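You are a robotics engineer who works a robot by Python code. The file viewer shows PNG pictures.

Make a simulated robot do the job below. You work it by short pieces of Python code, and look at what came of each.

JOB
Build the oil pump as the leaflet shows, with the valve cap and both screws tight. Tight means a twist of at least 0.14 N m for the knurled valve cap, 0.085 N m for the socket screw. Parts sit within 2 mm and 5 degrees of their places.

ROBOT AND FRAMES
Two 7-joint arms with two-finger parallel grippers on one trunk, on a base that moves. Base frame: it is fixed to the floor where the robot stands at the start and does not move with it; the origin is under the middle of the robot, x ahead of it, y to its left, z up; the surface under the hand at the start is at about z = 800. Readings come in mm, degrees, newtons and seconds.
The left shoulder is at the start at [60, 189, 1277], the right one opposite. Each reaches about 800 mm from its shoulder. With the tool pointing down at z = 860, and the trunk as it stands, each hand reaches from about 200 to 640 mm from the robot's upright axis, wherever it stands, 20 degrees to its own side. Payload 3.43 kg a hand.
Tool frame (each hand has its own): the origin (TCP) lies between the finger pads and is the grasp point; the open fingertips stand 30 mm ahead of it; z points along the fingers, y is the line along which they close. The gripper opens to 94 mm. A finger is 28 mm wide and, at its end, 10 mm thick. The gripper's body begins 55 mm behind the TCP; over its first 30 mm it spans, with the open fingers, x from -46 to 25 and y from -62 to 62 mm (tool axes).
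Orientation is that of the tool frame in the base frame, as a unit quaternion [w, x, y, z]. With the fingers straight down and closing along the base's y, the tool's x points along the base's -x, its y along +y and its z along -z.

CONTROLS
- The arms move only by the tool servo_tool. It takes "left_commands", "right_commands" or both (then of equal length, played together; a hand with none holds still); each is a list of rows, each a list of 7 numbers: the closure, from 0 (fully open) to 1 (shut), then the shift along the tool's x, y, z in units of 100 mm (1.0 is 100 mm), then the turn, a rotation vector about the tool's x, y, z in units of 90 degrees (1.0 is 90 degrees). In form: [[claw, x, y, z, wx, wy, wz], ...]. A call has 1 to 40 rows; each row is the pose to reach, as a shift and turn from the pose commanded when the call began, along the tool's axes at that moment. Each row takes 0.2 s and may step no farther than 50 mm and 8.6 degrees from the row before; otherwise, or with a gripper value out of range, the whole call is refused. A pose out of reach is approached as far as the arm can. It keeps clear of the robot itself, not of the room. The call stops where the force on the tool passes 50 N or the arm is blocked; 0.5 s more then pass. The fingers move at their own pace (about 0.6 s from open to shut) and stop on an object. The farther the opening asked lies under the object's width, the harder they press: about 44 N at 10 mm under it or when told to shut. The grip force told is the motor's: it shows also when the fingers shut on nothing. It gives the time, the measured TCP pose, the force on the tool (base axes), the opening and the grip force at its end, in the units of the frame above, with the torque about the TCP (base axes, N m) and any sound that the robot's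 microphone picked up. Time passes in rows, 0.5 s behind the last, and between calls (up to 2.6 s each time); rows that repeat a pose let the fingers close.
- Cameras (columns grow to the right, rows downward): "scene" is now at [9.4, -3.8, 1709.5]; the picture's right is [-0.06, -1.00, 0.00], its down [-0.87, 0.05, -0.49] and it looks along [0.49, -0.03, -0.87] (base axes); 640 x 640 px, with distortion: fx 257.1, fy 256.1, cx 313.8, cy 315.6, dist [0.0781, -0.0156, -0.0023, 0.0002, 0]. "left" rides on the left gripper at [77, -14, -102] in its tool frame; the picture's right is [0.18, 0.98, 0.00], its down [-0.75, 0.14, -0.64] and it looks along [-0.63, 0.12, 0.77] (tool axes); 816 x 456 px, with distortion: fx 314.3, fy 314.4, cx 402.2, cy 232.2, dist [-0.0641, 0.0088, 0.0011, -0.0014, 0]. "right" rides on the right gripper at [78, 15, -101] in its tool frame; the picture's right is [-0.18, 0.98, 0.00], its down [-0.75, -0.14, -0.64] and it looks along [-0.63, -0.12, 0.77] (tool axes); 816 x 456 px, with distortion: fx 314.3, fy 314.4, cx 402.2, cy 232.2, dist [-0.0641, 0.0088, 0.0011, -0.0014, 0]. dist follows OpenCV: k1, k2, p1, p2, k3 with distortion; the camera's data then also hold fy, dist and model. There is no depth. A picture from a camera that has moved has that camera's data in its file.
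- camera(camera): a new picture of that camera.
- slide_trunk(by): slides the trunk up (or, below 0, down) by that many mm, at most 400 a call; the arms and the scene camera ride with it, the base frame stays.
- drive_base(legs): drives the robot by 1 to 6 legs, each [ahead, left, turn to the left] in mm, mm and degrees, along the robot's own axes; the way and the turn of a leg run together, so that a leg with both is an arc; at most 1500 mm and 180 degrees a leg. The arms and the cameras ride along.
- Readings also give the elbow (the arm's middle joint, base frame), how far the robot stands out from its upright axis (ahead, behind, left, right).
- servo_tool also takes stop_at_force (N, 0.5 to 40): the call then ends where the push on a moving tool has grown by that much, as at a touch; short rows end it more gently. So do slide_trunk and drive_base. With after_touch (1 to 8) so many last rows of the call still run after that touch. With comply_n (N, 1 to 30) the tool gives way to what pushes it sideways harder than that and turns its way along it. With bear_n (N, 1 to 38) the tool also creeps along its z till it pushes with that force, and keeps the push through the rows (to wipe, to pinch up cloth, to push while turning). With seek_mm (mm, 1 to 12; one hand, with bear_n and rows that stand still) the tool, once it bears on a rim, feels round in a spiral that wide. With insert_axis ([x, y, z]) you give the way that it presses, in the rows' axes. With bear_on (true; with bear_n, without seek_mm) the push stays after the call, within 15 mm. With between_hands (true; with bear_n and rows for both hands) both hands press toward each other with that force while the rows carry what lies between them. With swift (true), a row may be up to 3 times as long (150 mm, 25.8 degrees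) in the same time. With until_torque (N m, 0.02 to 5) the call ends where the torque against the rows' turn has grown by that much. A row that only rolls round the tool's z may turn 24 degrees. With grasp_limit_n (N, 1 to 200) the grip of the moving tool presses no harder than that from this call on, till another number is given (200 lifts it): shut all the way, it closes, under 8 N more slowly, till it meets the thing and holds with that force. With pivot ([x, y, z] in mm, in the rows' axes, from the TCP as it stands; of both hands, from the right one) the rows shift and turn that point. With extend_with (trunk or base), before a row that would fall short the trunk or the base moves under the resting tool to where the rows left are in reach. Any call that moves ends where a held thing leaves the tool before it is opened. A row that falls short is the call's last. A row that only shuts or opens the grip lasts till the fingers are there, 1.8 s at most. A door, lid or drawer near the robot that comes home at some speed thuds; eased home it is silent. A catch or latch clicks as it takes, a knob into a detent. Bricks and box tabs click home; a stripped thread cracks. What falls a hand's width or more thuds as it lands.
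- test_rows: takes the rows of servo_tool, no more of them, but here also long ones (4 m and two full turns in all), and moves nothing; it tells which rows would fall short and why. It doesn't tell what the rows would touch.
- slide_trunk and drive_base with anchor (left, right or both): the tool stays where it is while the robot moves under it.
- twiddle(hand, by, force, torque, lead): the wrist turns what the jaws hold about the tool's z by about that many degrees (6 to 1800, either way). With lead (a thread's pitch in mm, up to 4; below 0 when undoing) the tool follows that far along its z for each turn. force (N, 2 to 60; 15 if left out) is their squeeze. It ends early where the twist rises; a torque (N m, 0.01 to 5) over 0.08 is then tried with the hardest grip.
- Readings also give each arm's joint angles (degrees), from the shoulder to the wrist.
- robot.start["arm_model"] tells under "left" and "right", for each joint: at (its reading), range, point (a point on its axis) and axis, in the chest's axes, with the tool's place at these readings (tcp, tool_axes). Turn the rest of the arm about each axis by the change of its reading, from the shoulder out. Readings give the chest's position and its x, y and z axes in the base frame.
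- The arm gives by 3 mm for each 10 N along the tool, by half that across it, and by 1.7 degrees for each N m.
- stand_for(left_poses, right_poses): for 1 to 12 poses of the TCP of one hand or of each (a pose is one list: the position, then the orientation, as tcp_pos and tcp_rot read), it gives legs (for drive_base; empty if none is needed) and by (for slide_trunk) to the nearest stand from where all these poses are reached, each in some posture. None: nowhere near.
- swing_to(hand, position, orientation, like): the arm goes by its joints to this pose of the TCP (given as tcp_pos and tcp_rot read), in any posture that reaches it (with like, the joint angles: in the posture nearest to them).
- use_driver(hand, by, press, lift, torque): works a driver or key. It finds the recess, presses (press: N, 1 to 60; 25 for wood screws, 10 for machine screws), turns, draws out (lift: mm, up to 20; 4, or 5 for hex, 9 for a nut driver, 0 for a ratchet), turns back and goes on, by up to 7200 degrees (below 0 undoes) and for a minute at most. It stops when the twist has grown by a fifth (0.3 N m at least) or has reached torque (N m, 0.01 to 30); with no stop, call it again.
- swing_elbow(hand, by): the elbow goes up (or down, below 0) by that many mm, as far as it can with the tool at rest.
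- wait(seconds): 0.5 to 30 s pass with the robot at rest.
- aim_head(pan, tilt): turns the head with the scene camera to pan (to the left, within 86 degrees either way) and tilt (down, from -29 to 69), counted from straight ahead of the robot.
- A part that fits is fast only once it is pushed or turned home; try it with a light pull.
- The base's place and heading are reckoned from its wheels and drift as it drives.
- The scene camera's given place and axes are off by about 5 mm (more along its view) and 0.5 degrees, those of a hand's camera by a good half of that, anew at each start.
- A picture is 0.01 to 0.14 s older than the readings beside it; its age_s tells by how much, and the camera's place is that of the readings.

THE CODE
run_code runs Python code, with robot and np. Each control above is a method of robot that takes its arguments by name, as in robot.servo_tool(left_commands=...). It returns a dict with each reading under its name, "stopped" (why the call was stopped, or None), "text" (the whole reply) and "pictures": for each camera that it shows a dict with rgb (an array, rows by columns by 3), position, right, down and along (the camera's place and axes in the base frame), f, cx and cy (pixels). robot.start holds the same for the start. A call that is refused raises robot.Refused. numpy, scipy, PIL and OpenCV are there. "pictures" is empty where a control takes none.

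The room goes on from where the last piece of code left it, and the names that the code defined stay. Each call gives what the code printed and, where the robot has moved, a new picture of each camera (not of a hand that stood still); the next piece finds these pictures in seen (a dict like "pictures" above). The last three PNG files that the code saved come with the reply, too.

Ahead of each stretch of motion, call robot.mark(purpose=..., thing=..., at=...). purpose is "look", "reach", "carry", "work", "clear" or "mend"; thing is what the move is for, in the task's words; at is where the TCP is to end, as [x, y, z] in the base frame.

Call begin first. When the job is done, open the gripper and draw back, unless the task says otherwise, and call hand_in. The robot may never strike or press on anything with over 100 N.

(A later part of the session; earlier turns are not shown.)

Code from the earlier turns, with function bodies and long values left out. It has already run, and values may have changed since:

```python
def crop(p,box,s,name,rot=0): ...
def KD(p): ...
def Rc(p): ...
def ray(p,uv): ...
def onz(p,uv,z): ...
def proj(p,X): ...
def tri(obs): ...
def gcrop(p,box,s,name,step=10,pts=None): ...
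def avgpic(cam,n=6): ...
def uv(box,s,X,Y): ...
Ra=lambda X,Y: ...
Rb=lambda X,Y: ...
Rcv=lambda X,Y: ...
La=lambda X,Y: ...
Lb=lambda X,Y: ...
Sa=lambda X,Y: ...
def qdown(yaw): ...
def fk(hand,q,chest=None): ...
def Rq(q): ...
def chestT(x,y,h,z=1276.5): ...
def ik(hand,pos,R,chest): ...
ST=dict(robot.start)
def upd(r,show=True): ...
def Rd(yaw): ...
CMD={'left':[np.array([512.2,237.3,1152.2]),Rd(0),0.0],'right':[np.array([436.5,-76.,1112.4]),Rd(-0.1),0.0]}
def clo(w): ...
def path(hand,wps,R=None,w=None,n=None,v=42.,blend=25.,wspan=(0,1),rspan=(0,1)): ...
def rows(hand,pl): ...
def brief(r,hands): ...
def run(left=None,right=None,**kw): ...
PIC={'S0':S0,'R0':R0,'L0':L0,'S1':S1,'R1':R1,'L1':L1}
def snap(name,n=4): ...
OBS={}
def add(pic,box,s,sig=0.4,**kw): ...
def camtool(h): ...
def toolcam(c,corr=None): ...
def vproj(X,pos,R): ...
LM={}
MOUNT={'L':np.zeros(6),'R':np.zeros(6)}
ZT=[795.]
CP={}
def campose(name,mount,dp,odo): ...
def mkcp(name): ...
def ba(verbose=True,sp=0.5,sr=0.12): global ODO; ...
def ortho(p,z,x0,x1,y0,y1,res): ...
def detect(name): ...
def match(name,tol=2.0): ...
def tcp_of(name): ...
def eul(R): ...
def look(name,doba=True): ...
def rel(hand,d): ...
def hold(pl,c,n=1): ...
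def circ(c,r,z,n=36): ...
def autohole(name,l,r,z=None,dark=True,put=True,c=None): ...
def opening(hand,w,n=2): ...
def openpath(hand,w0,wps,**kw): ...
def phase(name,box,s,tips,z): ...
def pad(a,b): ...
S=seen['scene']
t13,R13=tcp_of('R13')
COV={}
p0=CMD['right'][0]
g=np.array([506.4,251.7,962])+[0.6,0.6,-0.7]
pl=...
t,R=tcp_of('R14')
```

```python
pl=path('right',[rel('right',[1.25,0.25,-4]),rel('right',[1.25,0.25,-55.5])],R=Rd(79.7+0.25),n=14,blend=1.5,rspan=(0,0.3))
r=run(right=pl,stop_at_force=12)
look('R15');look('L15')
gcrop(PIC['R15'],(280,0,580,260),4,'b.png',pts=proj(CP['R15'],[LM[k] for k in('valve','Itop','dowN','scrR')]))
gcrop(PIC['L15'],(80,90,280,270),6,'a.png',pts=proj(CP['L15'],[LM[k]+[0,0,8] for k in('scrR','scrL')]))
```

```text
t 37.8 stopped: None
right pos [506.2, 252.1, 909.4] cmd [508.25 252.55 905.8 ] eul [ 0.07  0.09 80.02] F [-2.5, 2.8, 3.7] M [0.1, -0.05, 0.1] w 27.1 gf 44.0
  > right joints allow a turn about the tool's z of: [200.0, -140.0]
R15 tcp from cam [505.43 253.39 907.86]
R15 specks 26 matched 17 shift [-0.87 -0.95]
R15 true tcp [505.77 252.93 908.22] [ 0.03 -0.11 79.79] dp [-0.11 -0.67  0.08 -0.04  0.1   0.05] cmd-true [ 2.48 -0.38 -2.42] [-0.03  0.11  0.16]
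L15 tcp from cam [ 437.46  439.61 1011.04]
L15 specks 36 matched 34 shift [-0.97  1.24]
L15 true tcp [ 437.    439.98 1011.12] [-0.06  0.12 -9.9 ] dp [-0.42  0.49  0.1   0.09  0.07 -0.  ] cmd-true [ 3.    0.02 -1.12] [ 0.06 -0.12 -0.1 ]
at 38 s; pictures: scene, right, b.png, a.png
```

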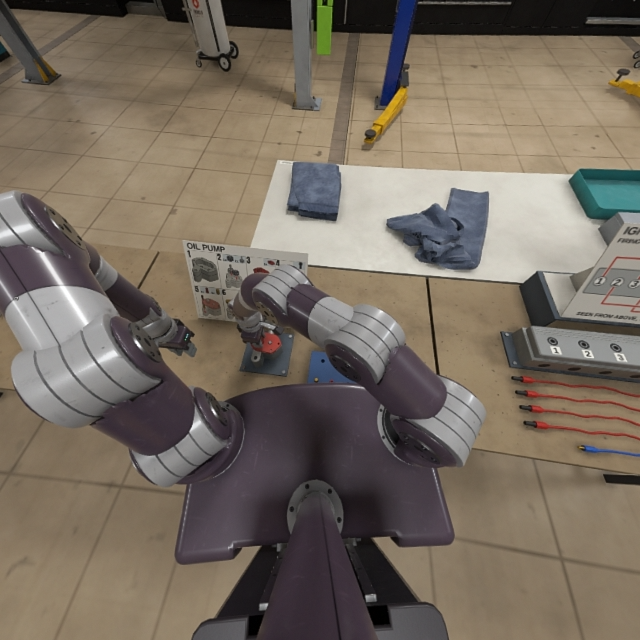

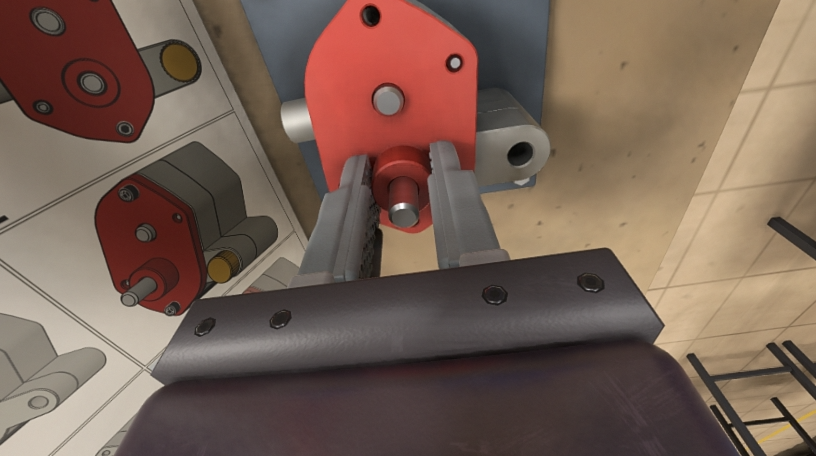

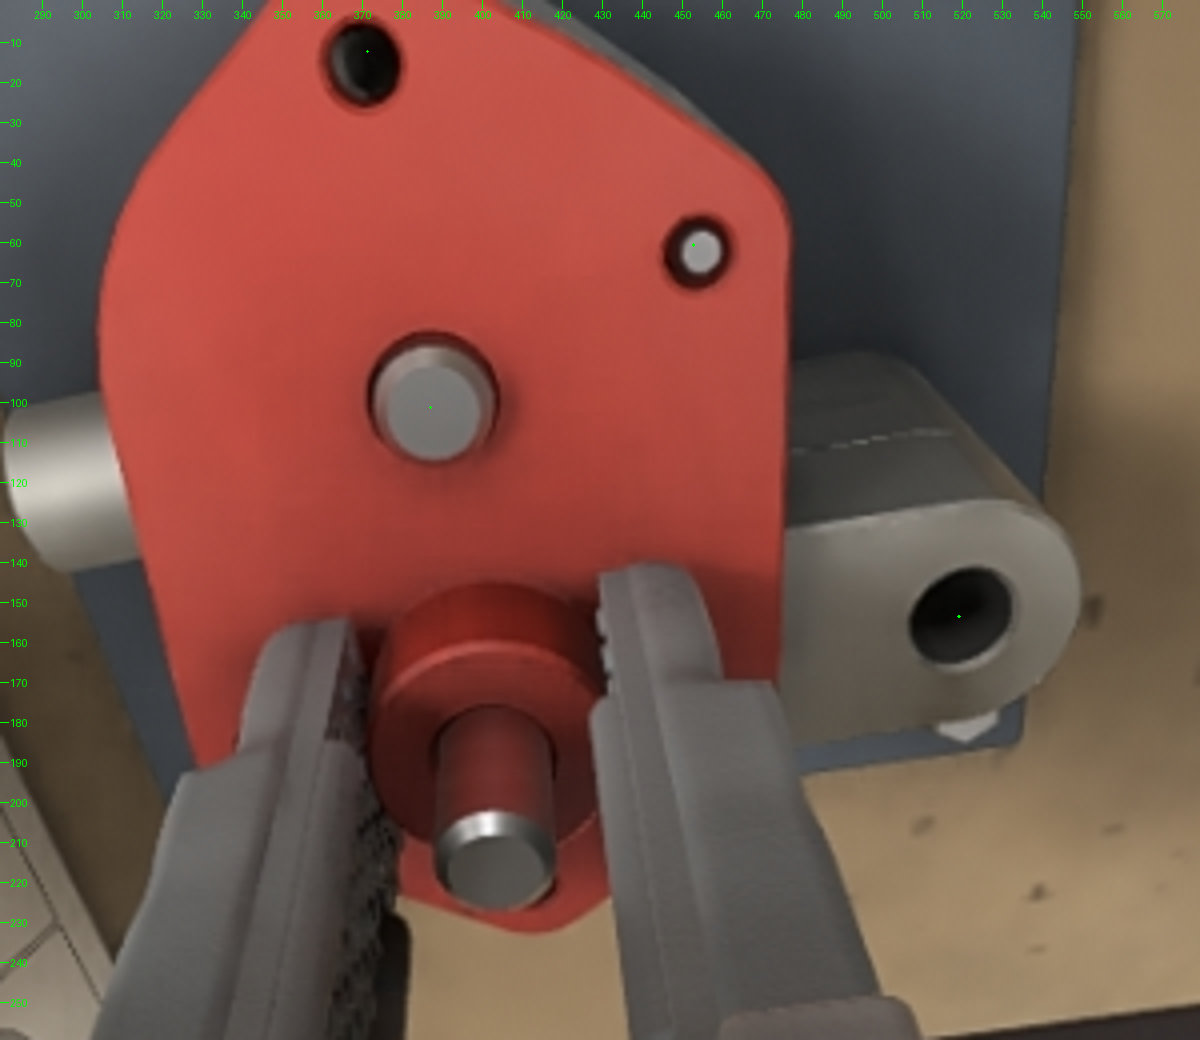

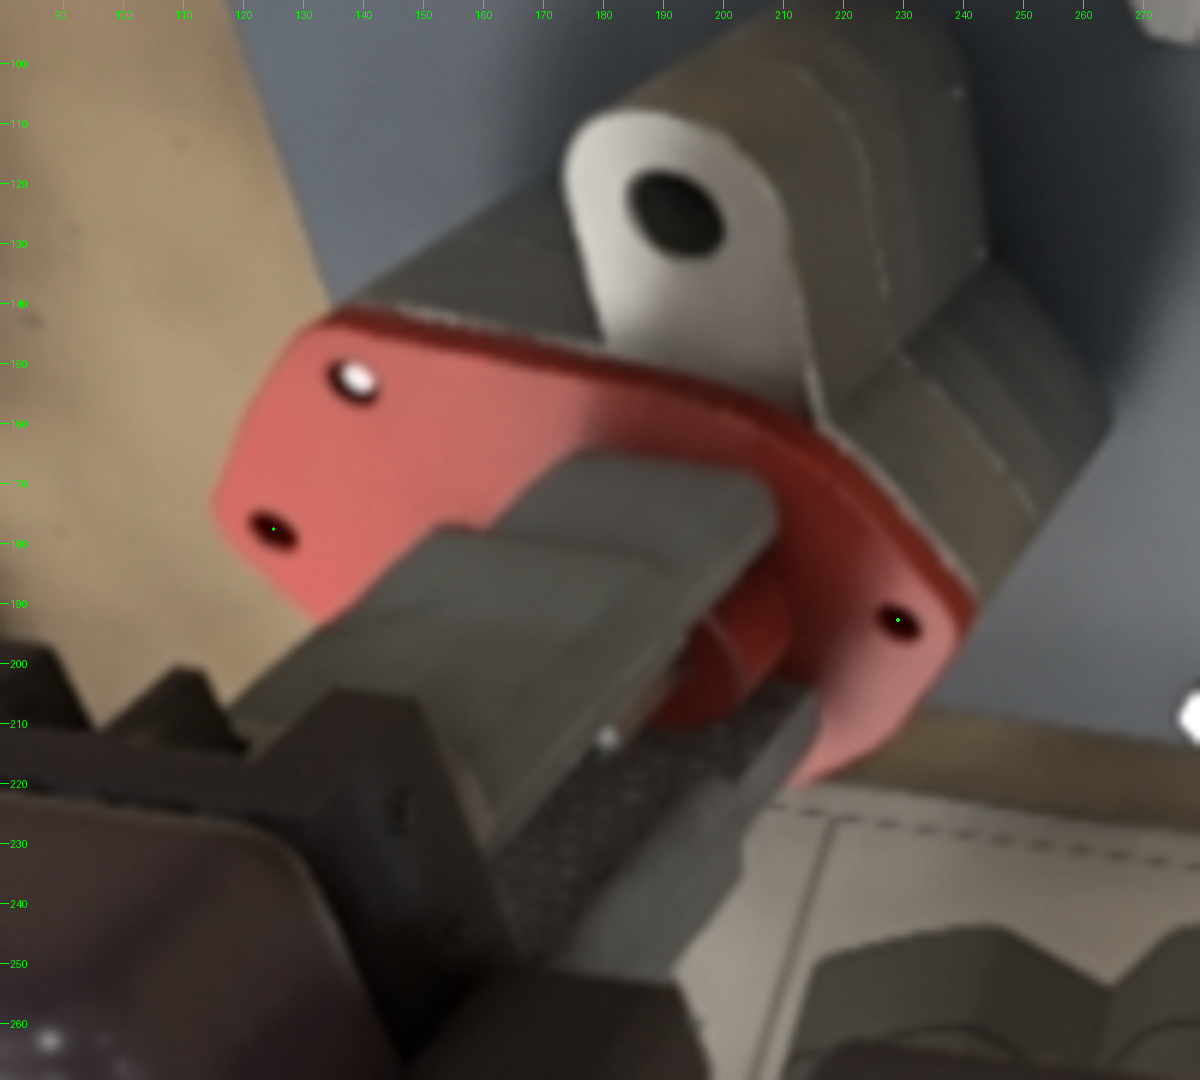

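```python
s2=onz(CP['R0'],uv((425,40),6,519,264),825);s1=onz(CP['R0'],uv((425,40),6,253,262),825);print(s1,s2)
p0=CMD['right'][0]
pr=openpath('right',40,[[p0[0],p0[1],1000],[480,60,1050],[500,-250,1090]],R=Rd(33),blend=45,rspan=(0.15,1))
robot.mark(purpose='clear',thing='red cover',at=[500,-250,1090])
r=run(right=pr)
g=np.r_[s2[:2],892]+[2.5,0.5,-1.3]
pl=path('left',[[385,170,1000],[g[0],g[1],945],g],R=Rd(-100),w=24,blend=50)
print(robot.test_rows(left_commands=rows('left',pl))['text'])
robot.mark(purpose='reach',thing='first socket screw',at=[s2[0],s2[1],850])
r=run(left=pl)
look('L16');look('R16')
gcrop(PIC['L16'],(330,60,490,260),5,'a.png')
gcrop(PIC['R16'],(640,130,800,270),6,'b.png')
```

```text
[348.59 -91.32 825.  ] [357.57 -39.86 825.  ]
t 44.1 stopped: None
right pos [500.2, -250.6, 1091.0] cmd [ 500. -250. 1090.] eul [ 0.1   0.33 33.61] F [0.5, 0.2, -0.1] M [-0.01, 0.04, 0.0] w 39.9 gf 0.0
  > right joints allow a turn about the tool's z of: [230.0, -110.0]
every row is in reach
t 49.2 stopped: None
left pos [359.0, -42.3, 891.7] cmd [360.07 -39.36 890.7 ] eul [  0.01  -0.16 -99.98] F [-0.1, -0.4, -0.3] M [0.02, 0.01, -0.02] w 23.2 gf 0.1
  > left joints allow a turn about the tool's z of: [130.0, -210.0]
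L16 tcp from cam [358.02 -40.25 891.12]
L16 specks 29 matched 21 shift [0.76 0.22]
L16 true tcp [359.06 -39.78 891.33] [  0.13  -0.07 -99.97] dp [ 0.81  0.34  0.3   0.01  0.04 -0.1 ] cmd-true [ 1.02  0.42 -0.63] [-0.13  0.07 -0.03]
R16 tcp from cam [ 500.32 -250.34 1089.2 ]
R16 specks 64 matched 41 shift [-0.2   0.09]
R16 true tcp [ 499.94 -251.3  1090.08] [ 0.23  0.17 33.32] dp [-0.51 -0.68  0.87  0.08  0.02 -0.01] cmd-true [ 0.06  1.3  -0.08] [-0.23 -0.17 -0.32]
at 49 s; pictures: scene, right, left, a.png, b.png
```

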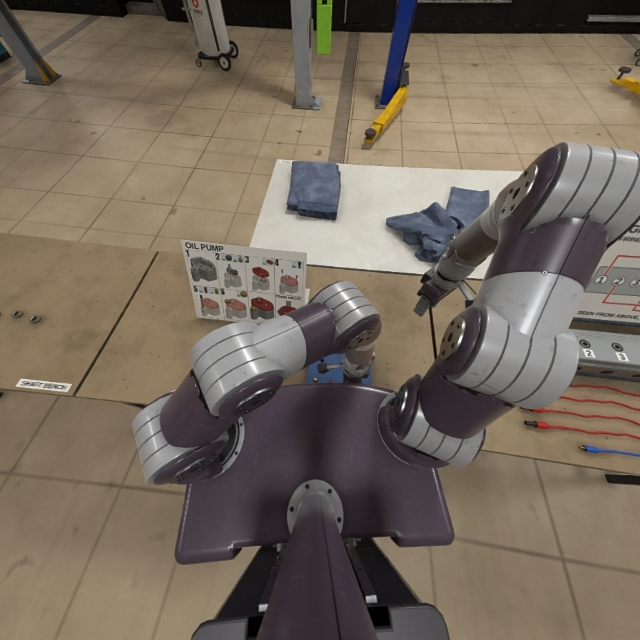

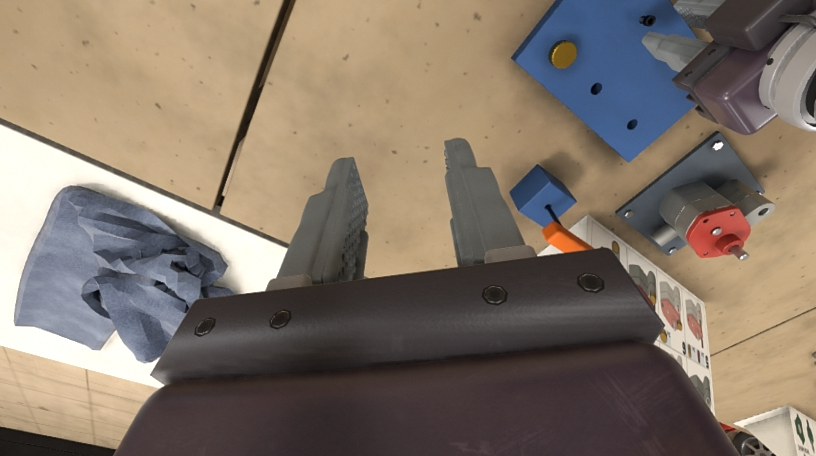

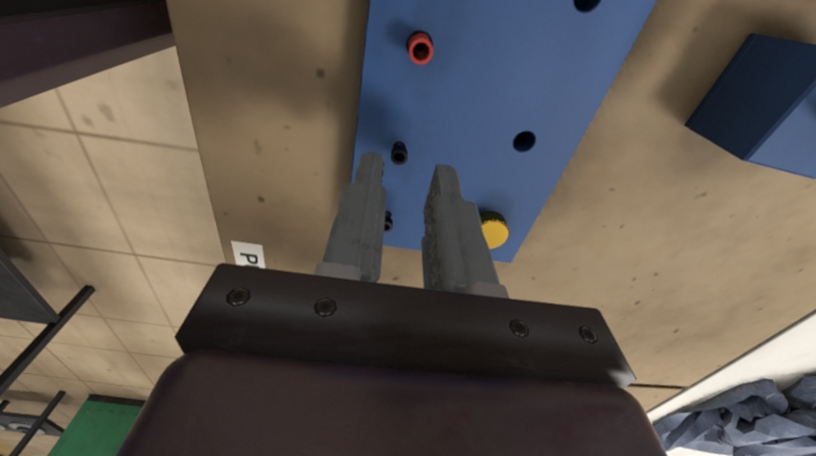

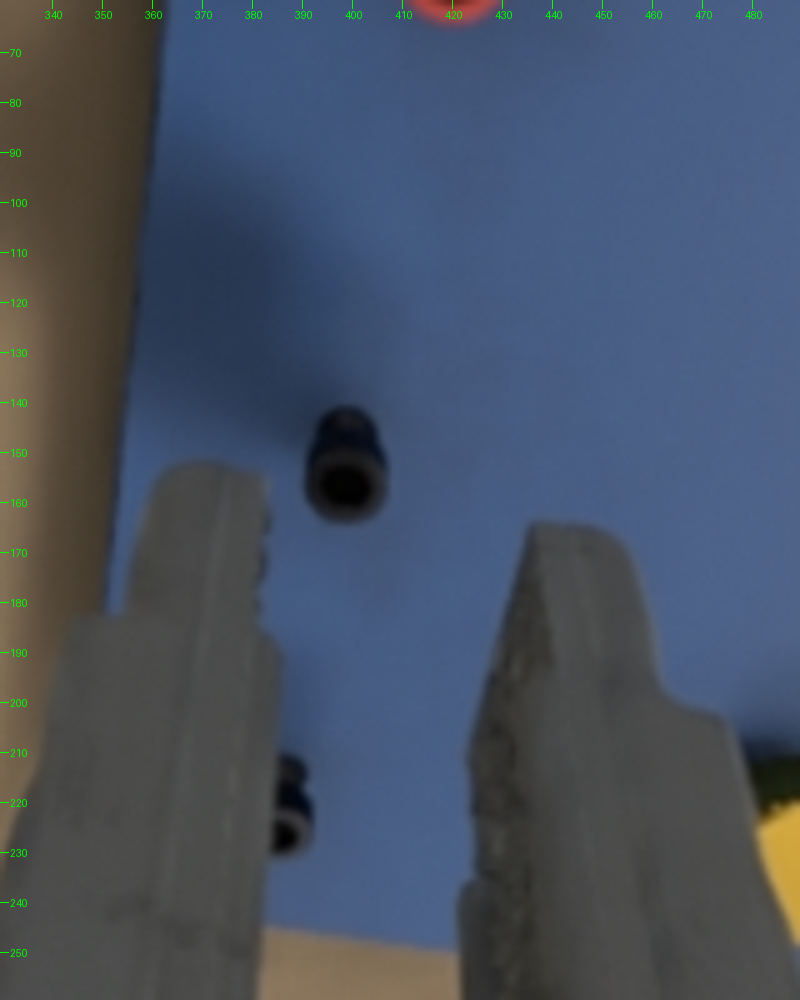

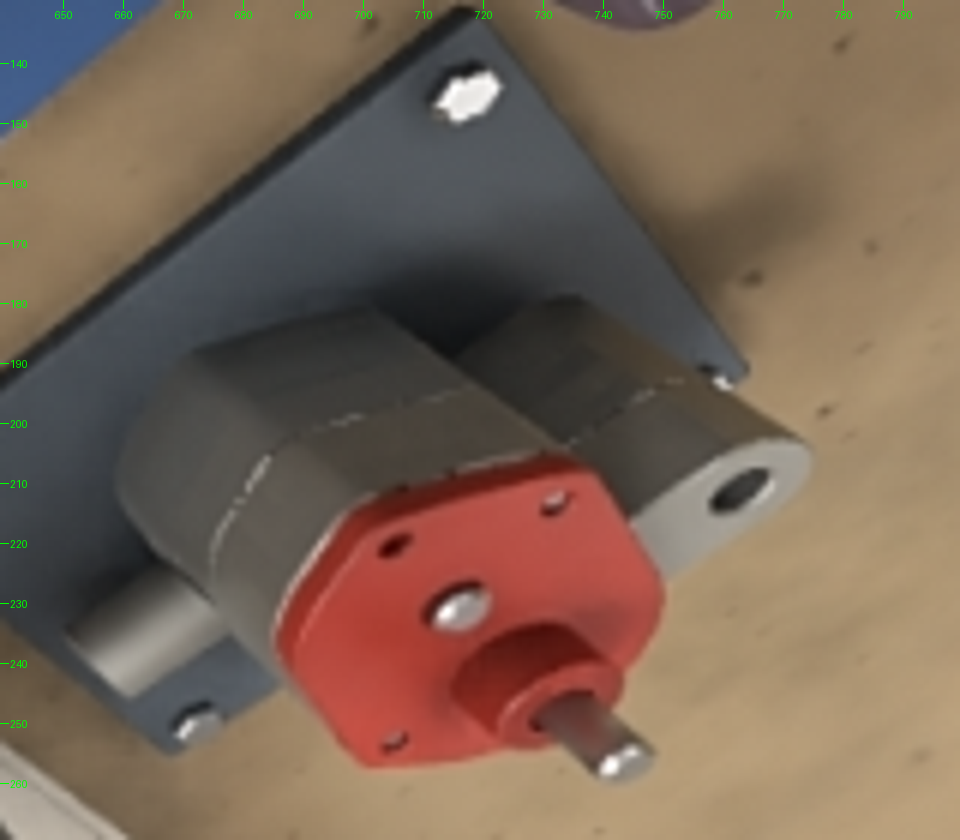

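```python
def bright(p,g=0.55):
    q=dict(p);q['rgb']=(255*(p['rgb']/255.)**g).astype(np.uint8);return q
gcrop(bright(PIC['L16']),(375,130,425,175),18,'a.png',step=5)
gcrop(bright(PIC['R16']),(625,0,675,45),18,'b.png',step=5)
gcrop(bright(PIC['R0']),(450,65,530,100),14,'c.png',step=5)
```

```text
at 49 s; pictures: a.png, b.png, c.png
```

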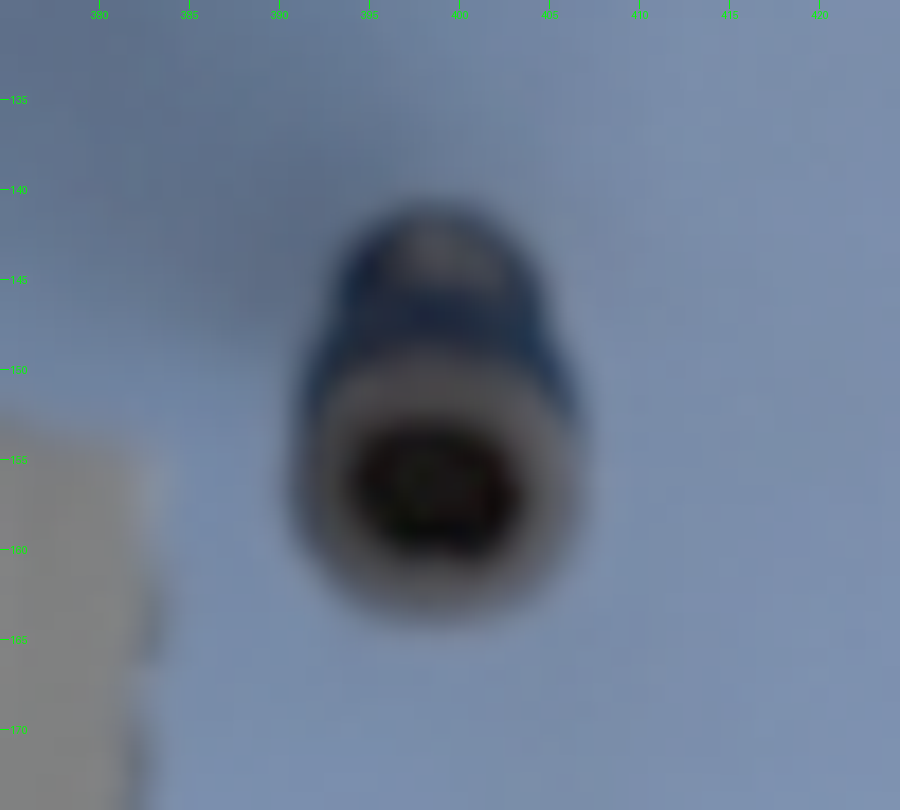

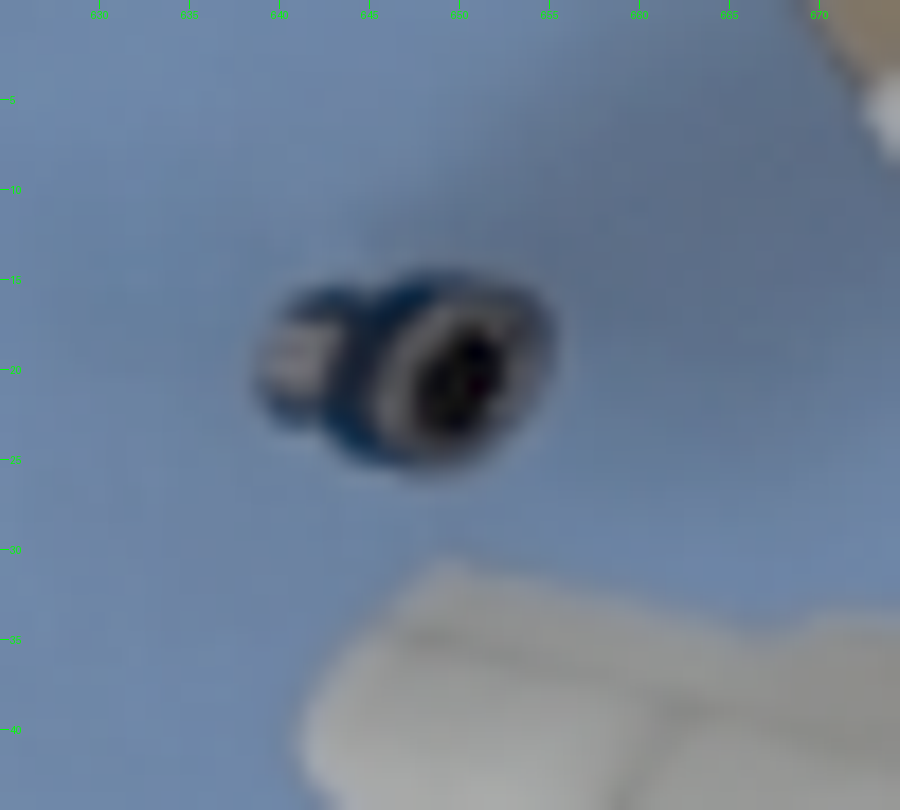

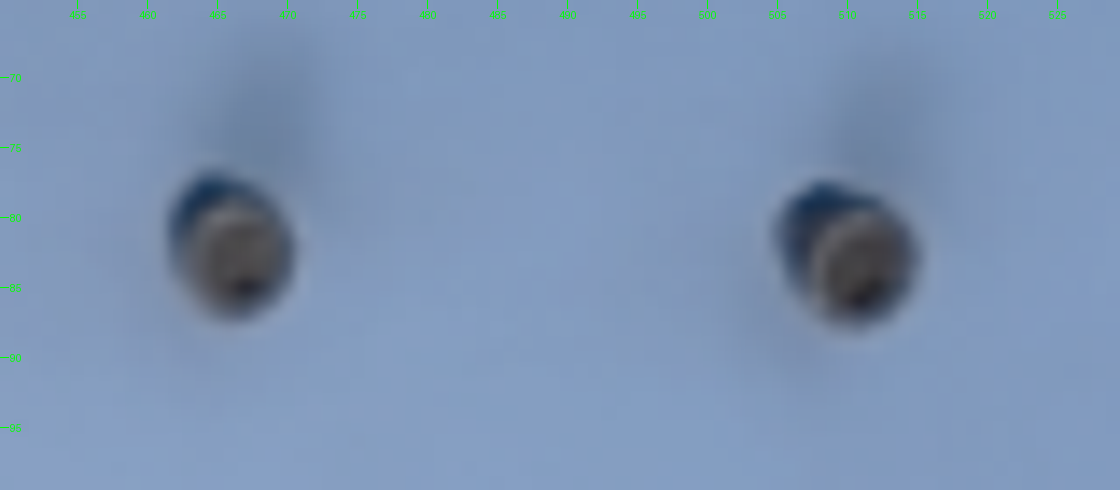

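```python
add('L16',(375,130),18,0.3,s2=(435,490))
add('R16',(625,0),18,0.3,s2=(461,380))
add('R0',(450,65),14,0.3,s2=(862,268),s1=(239,261))
add('L16',(330,60),5,0.7,s1=(281,835))
add('R16',(640,130),6,0.4,bolt1=(468,97),bolt4=(199,725),valve=(743,491),Itop=(463,613),Dtop=(627,762),hR=(396,546))
add('L15',(80,90),6,0.3,hR=(273,531),hL=(899,622))
add('R15',(280,0),4,0.3,hR=(363,64),Itop=(434,413),Dtop=(495,872),valve=(962,617),dowN=(701,252))
ba(False)
for l in('s1','s2','hR','Dtop','Itop','scrR','scrL','valve','spring','plunger','cap','traycornFL','traycornFR'):print(l,LM[l])
print(onz(CP['L15'],OBS[('L15','hL')][:2],LM['hR'][2]))
z=LM['s2'][2]
a=onz(CP['L16'],uv((375,130),18,288,490),z);b=onz(CP['L16'],uv((375,130),18,585,490),z);print('head dia',np.linalg.norm(a-b))
print('hole edge',onz(CP['L16'],uv((375,130),18,440,203),815),onz(CP['R16'],uv((625,0),18,257,370),815))
print(tcp_of('L16')[0],ZT)
```

```text
s1 [347.14 -91.99 829.72]
s2 [356.2  -40.87 829.59]
hR [494.23 189.18 876.29]
Dtop [505.44 251.98 912.04]
Itop [499.31 218.63 880.64]
scrR [494.11 189.16 868.01]
scrL [510.73 281.57 867.93]
valve [450.18 267.18 867.86]
spring [365.91  14.42 832.71]
plunger [375.1   65.62 828.54]
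cap [ 419.58 -100.42  828.13]
traycornFL [485.72  75.67 816.41]
traycornFR [ 446.59 -140.69  815.56]
[510.84 281.85 876.29]
head dia 9.389848573629427
hole edge [356.22 -37.75 815.  ] [358.18 -42.76 815.  ]
[359.01 -39.84 891.27] [np.float64(798.4083436736423)]
at 49 s; pictures: none, as the robot has not moved
```

```python
t,_=tcp_of('L16');d=np.r_[LM['s2'][:2],851.3]-t
pl=path('left',[rel('left',[d[0],d[1],-20]),rel('left',d)],w=20,n=4,blend=8);pl=hold(hold(pl,clo(20),1),1.0,1)
r=run(left=pl,grasp_limit_n=22)
look('L17')
gcrop(bright(PIC['L17']),(370,130,450,220),10,'a.png',step=5,pts=proj(CP['L17'],[LM['s2']]))
```

```text
t 51.5 stopped: None
left pos [354.8, -42.4, 853.1] cmd [357.26 -40.4  850.73] eul [ -0.19   0.31 -99.98] F [-0.9, -0.2, 1.6] M [-0.01, 0.0, -0.01] w 9.2 gf 28.9
  > left_mean force: [-0.24, 0.0, 0.8]
  > right_mean force: [-0.03, -0.09, 0.12]
  > left joints allow a turn about the tool's z of: [130.0, -210.0]
L17 tcp from cam [355.01 -40.06 852.34]
L17 specks 26 matched 25 shift [ 1.38 -0.9 ]
L17 true tcp [356.02 -41.05 852.26] [ -0.2    0.16 -99.96] dp [ 1.05 -0.74 -0.27  0.01 -0.07 -0.04] cmd-true [ 1.24  0.65 -1.53] [ 0.2  -0.16 -0.04]
at 52 s; pictures: scene, left, a.png
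```

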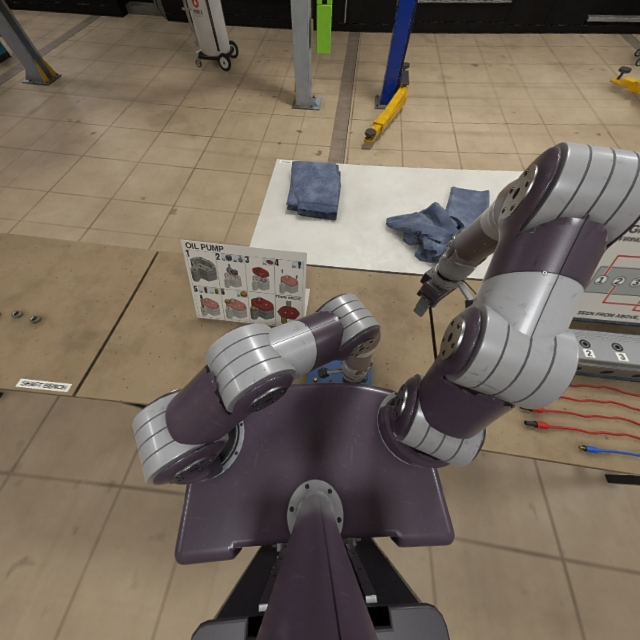

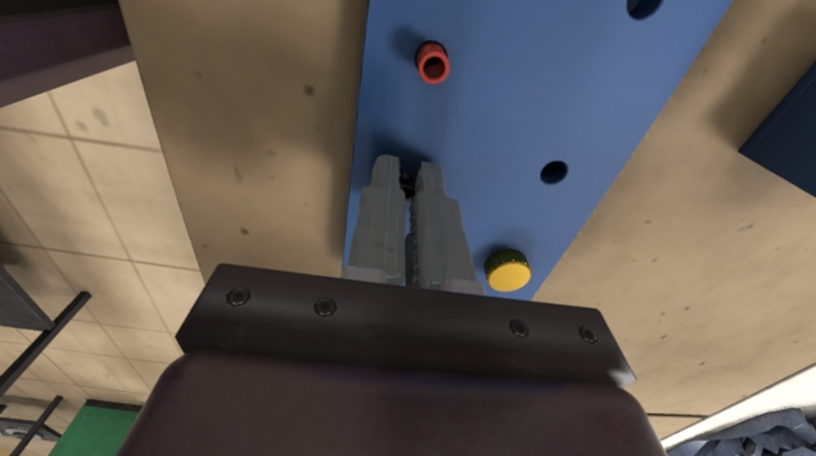

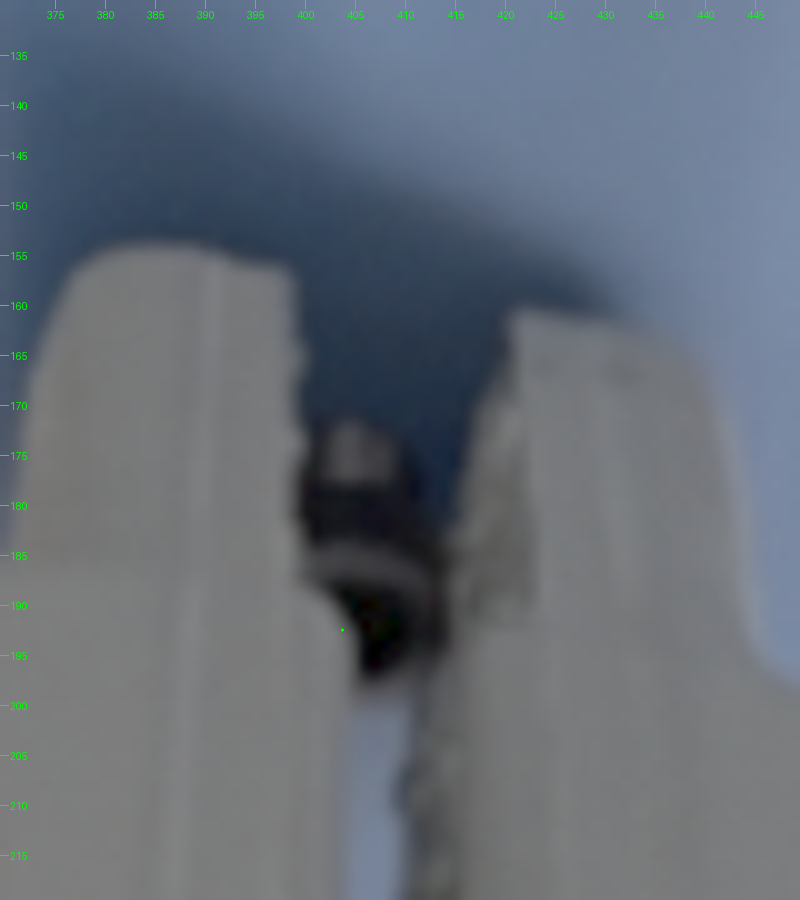

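```python
robot.mark(purpose='carry',thing='first socket screw',at=[494,189,918])
p0=CMD['left'][0];g=np.r_[LM['hR'][:2],936]+[1.2,0.0,-1.3]
r=run(left=path('left',[[p0[0],p0[1],915],[g[0],g[1],972],g],blend=30))
look('L18');look('R18')
t,R=tcp_of('L18')
pts=[t+R.apply([0,0,z]) for z in(22.6,30,40,50)]+[LM['hR']]
gcrop(bright(PIC['L18'],0.7),(365,115,450,215),10,'a.png',step=5,pts=proj(CP['L18'],pts))
gcrop(PIC['R18'],(685,195,755,255),14,'b.png',step=5,pts=proj(CP['R18'],pts))
```

```text
t 54.4 stopped: None
left pos [493.5, 188.1, 935.9] cmd [495.38 189.28 934.7 ] eul [ -0.41   0.05 -99.98] F [0.1, 0.5, -0.5] M [0.02, -0.01, 0.02] w 9.1 gf 29.1
  > left joints allow a turn about the tool's z of: [250.0, -360.0]
L18 tcp from cam [494.54 190.35 936.04]
L18 specks 19 matched 12 shift [-1.29 -1.23]
L18 true tcp [494.26 189.74 936.38] [ -0.28   0.   -99.96] dp [-0.52 -0.49  0.25 -0.07  0.05 -0.05] cmd-true [ 1.12 -0.46 -1.68] [ 0.28 -0.   -0.04]
R18 tcp from cam [ 500.22 -250.14 1089.2 ]
R18 specks 74 matched 58 shift [-0.33  0.29]
R18 true tcp [ 499.94 -250.97 1090.04] [ 0.19  0.19 33.32] dp [-0.41 -0.48  0.84  0.06  0.03 -0.  ] cmd-true [ 0.06  0.97 -0.04] [-0.19 -0.19 -0.32]
at 54 s; pictures: scene, left, a.png, b.png
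```

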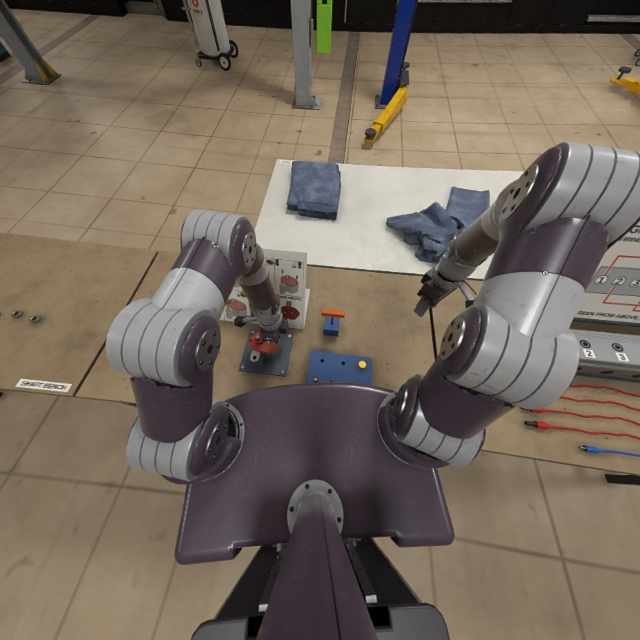

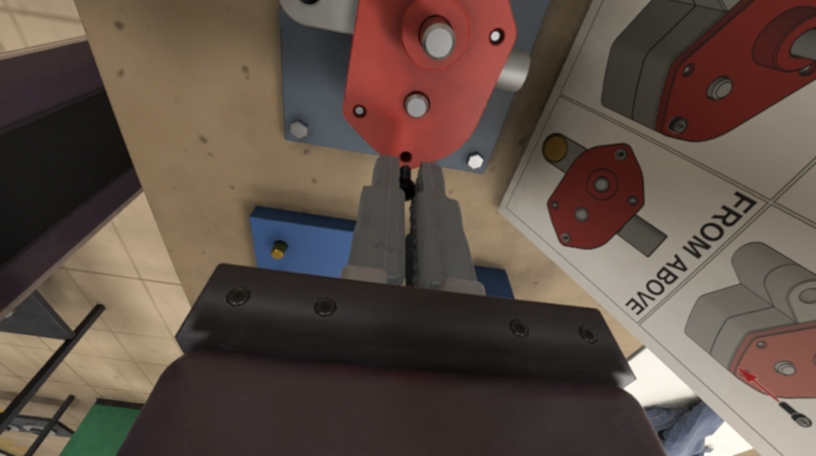

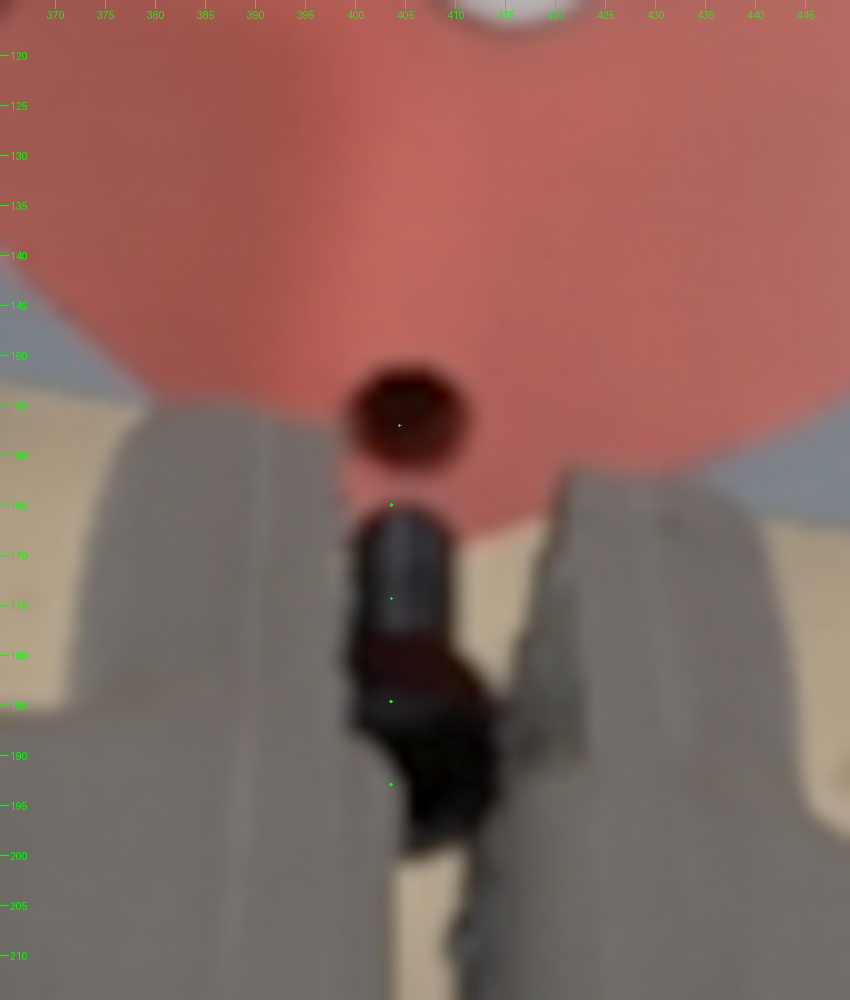

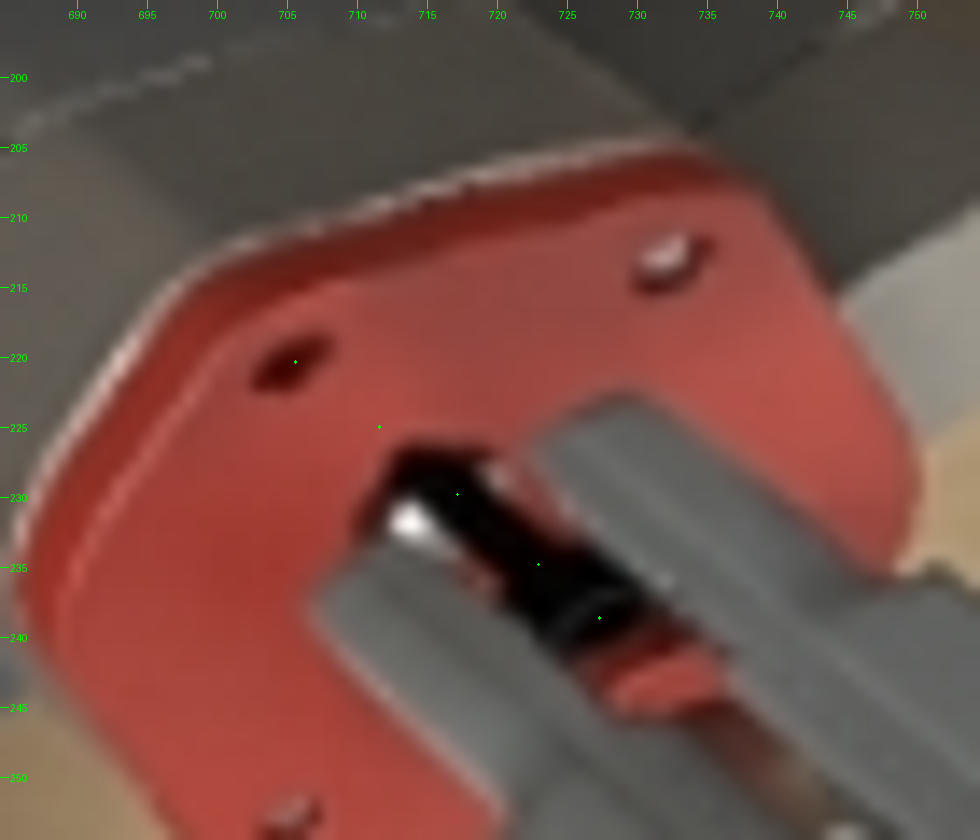

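```python
add('L18',(365,115),10,0.2,hR=(408,419))
add('R18',(685,195),14,0.3,hR=(291,364))
for l,r_ in(('Itop',5),('dowN',1.8),('bolt1',6.2),('bolt2',6.2)): autohole('L18',l,r_,put=l.startswith('bolt') and False)
gcrop(PIC['L18'],(270,0,530,180),5,'a.png',pts=proj(CP['L18'],[LM[k] for k in('Itop','Dtop','dowN','bolt1','bolt2','hR')]))
```

```text
L18 Itop centre [499.94 218.87 880.46] r 4.74
L18 dowN centre [470.39 215.35 874.88] r 1.94
L18 bolt1 centre [414.42 178.17 810.57] r 6.02
L18 bolt2 centre [551.14 153.35 810.72] r 5.72
at 54 s; pictures: a.png
```

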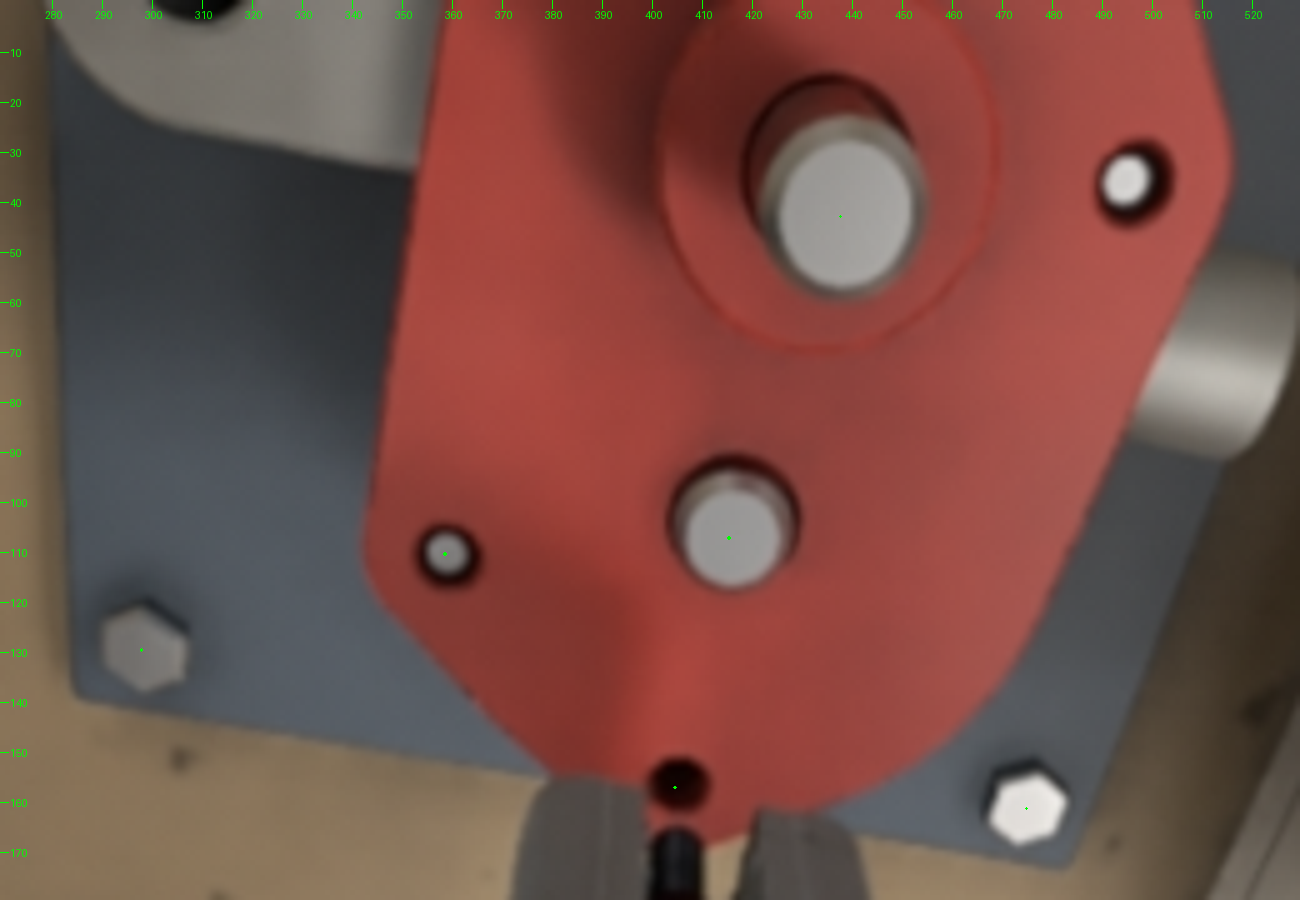

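```python
add('L18',(270,0),5,0.3,Dtop=(845,215),Itop=(733,539),dowN=(447,552),bolt1=(145,649),bolt2=(1027,809),dowF=(1127,181))
ba(False)
t,R=tcp_of('L18');tip=onz(CP['L18'],(404.8,169.2),t[2]-45.5);h=onz(CP['L18'],OBS[('L18','hR')][:2],LM['hR'][2]);print(t,tip,h,LM['hR'],LM['scrR'])
d=h-tip;assert np.abs(d[:2]).max()<1.5
pl=path('left',[rel('left',[d[0],d[1],-6]),rel('left',[d[0],d[1],-29])],n=10,blend=2)
r=run(left=pl,stop_at_force=4)
look('L19');look('R19')
t,R=tcp_of('L19')
pts=[t+R.apply([0,0,z]) for z in(22.6,)]+[LM['hR']]
gcrop(bright(PIC['L19'],0.7),(365,115,450,215),10,'a.png',step=5,pts=proj(CP['L19'],pts))
gcrop(PIC['R19'],(685,195,755,255),14,'b.png',step=5,pts=proj(CP['R19'],pts))
```

```text
[493.98 189.65 936.32] [494.4  189.62 890.82] [494.66 189.48 875.77] [494.58 189.37 875.77] [494.31 189.29 867.79]
t 56.9 stopped: stopped in row 10 (left hand): the force on the tool changed by as much as was asked; the commanded pose now lies on the row's line, as far along as the tool got
left pos [493.2, 188.2, 909.7] cmd [492.97 189.89 909.76] eul [ -0.32  -0.03 -99.98] F [0.6, -1.9, -1.2] M [-0.06, -0.01, -0.07] w 9.1 gf 29.0
  > left joints allow a turn about the tool's z of: [250.0, -360.0]
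  > stopped in row 10 (left hand): the force on the tool changed by as much as was asked; the commanded pose now lies on the row's line, as far along as the tool got
L19 tcp from cam [492.97 189.89 909.76]
L19 specks 18 matched 18 shift [ 0.42 -0.14]
L19 true tcp [493.81 189.77 909.62] [ -0.11   0.04 -99.88] dp [ 0.3  -0.17 -0.1  -0.01 -0.01 -0.  ] cmd-true [-0.83  0.12  0.14] [-0.22 -0.07 -0.1 ]
R19 tcp from cam [ 500.22 -250.4  1088.94]
R19 specks 72 matched 63 shift [-0.33  0.65]
R19 true tcp [ 500.18 -251.02 1089.81] [ 0.2   0.2  33.32] dp [-0.35 -0.33  0.73  0.05  0.02 -0.  ] cmd-true [-0.18  1.02  0.19] [-0.2  -0.2  -0.32]
at 57 s; pictures: scene, left, a.png, b.png
```

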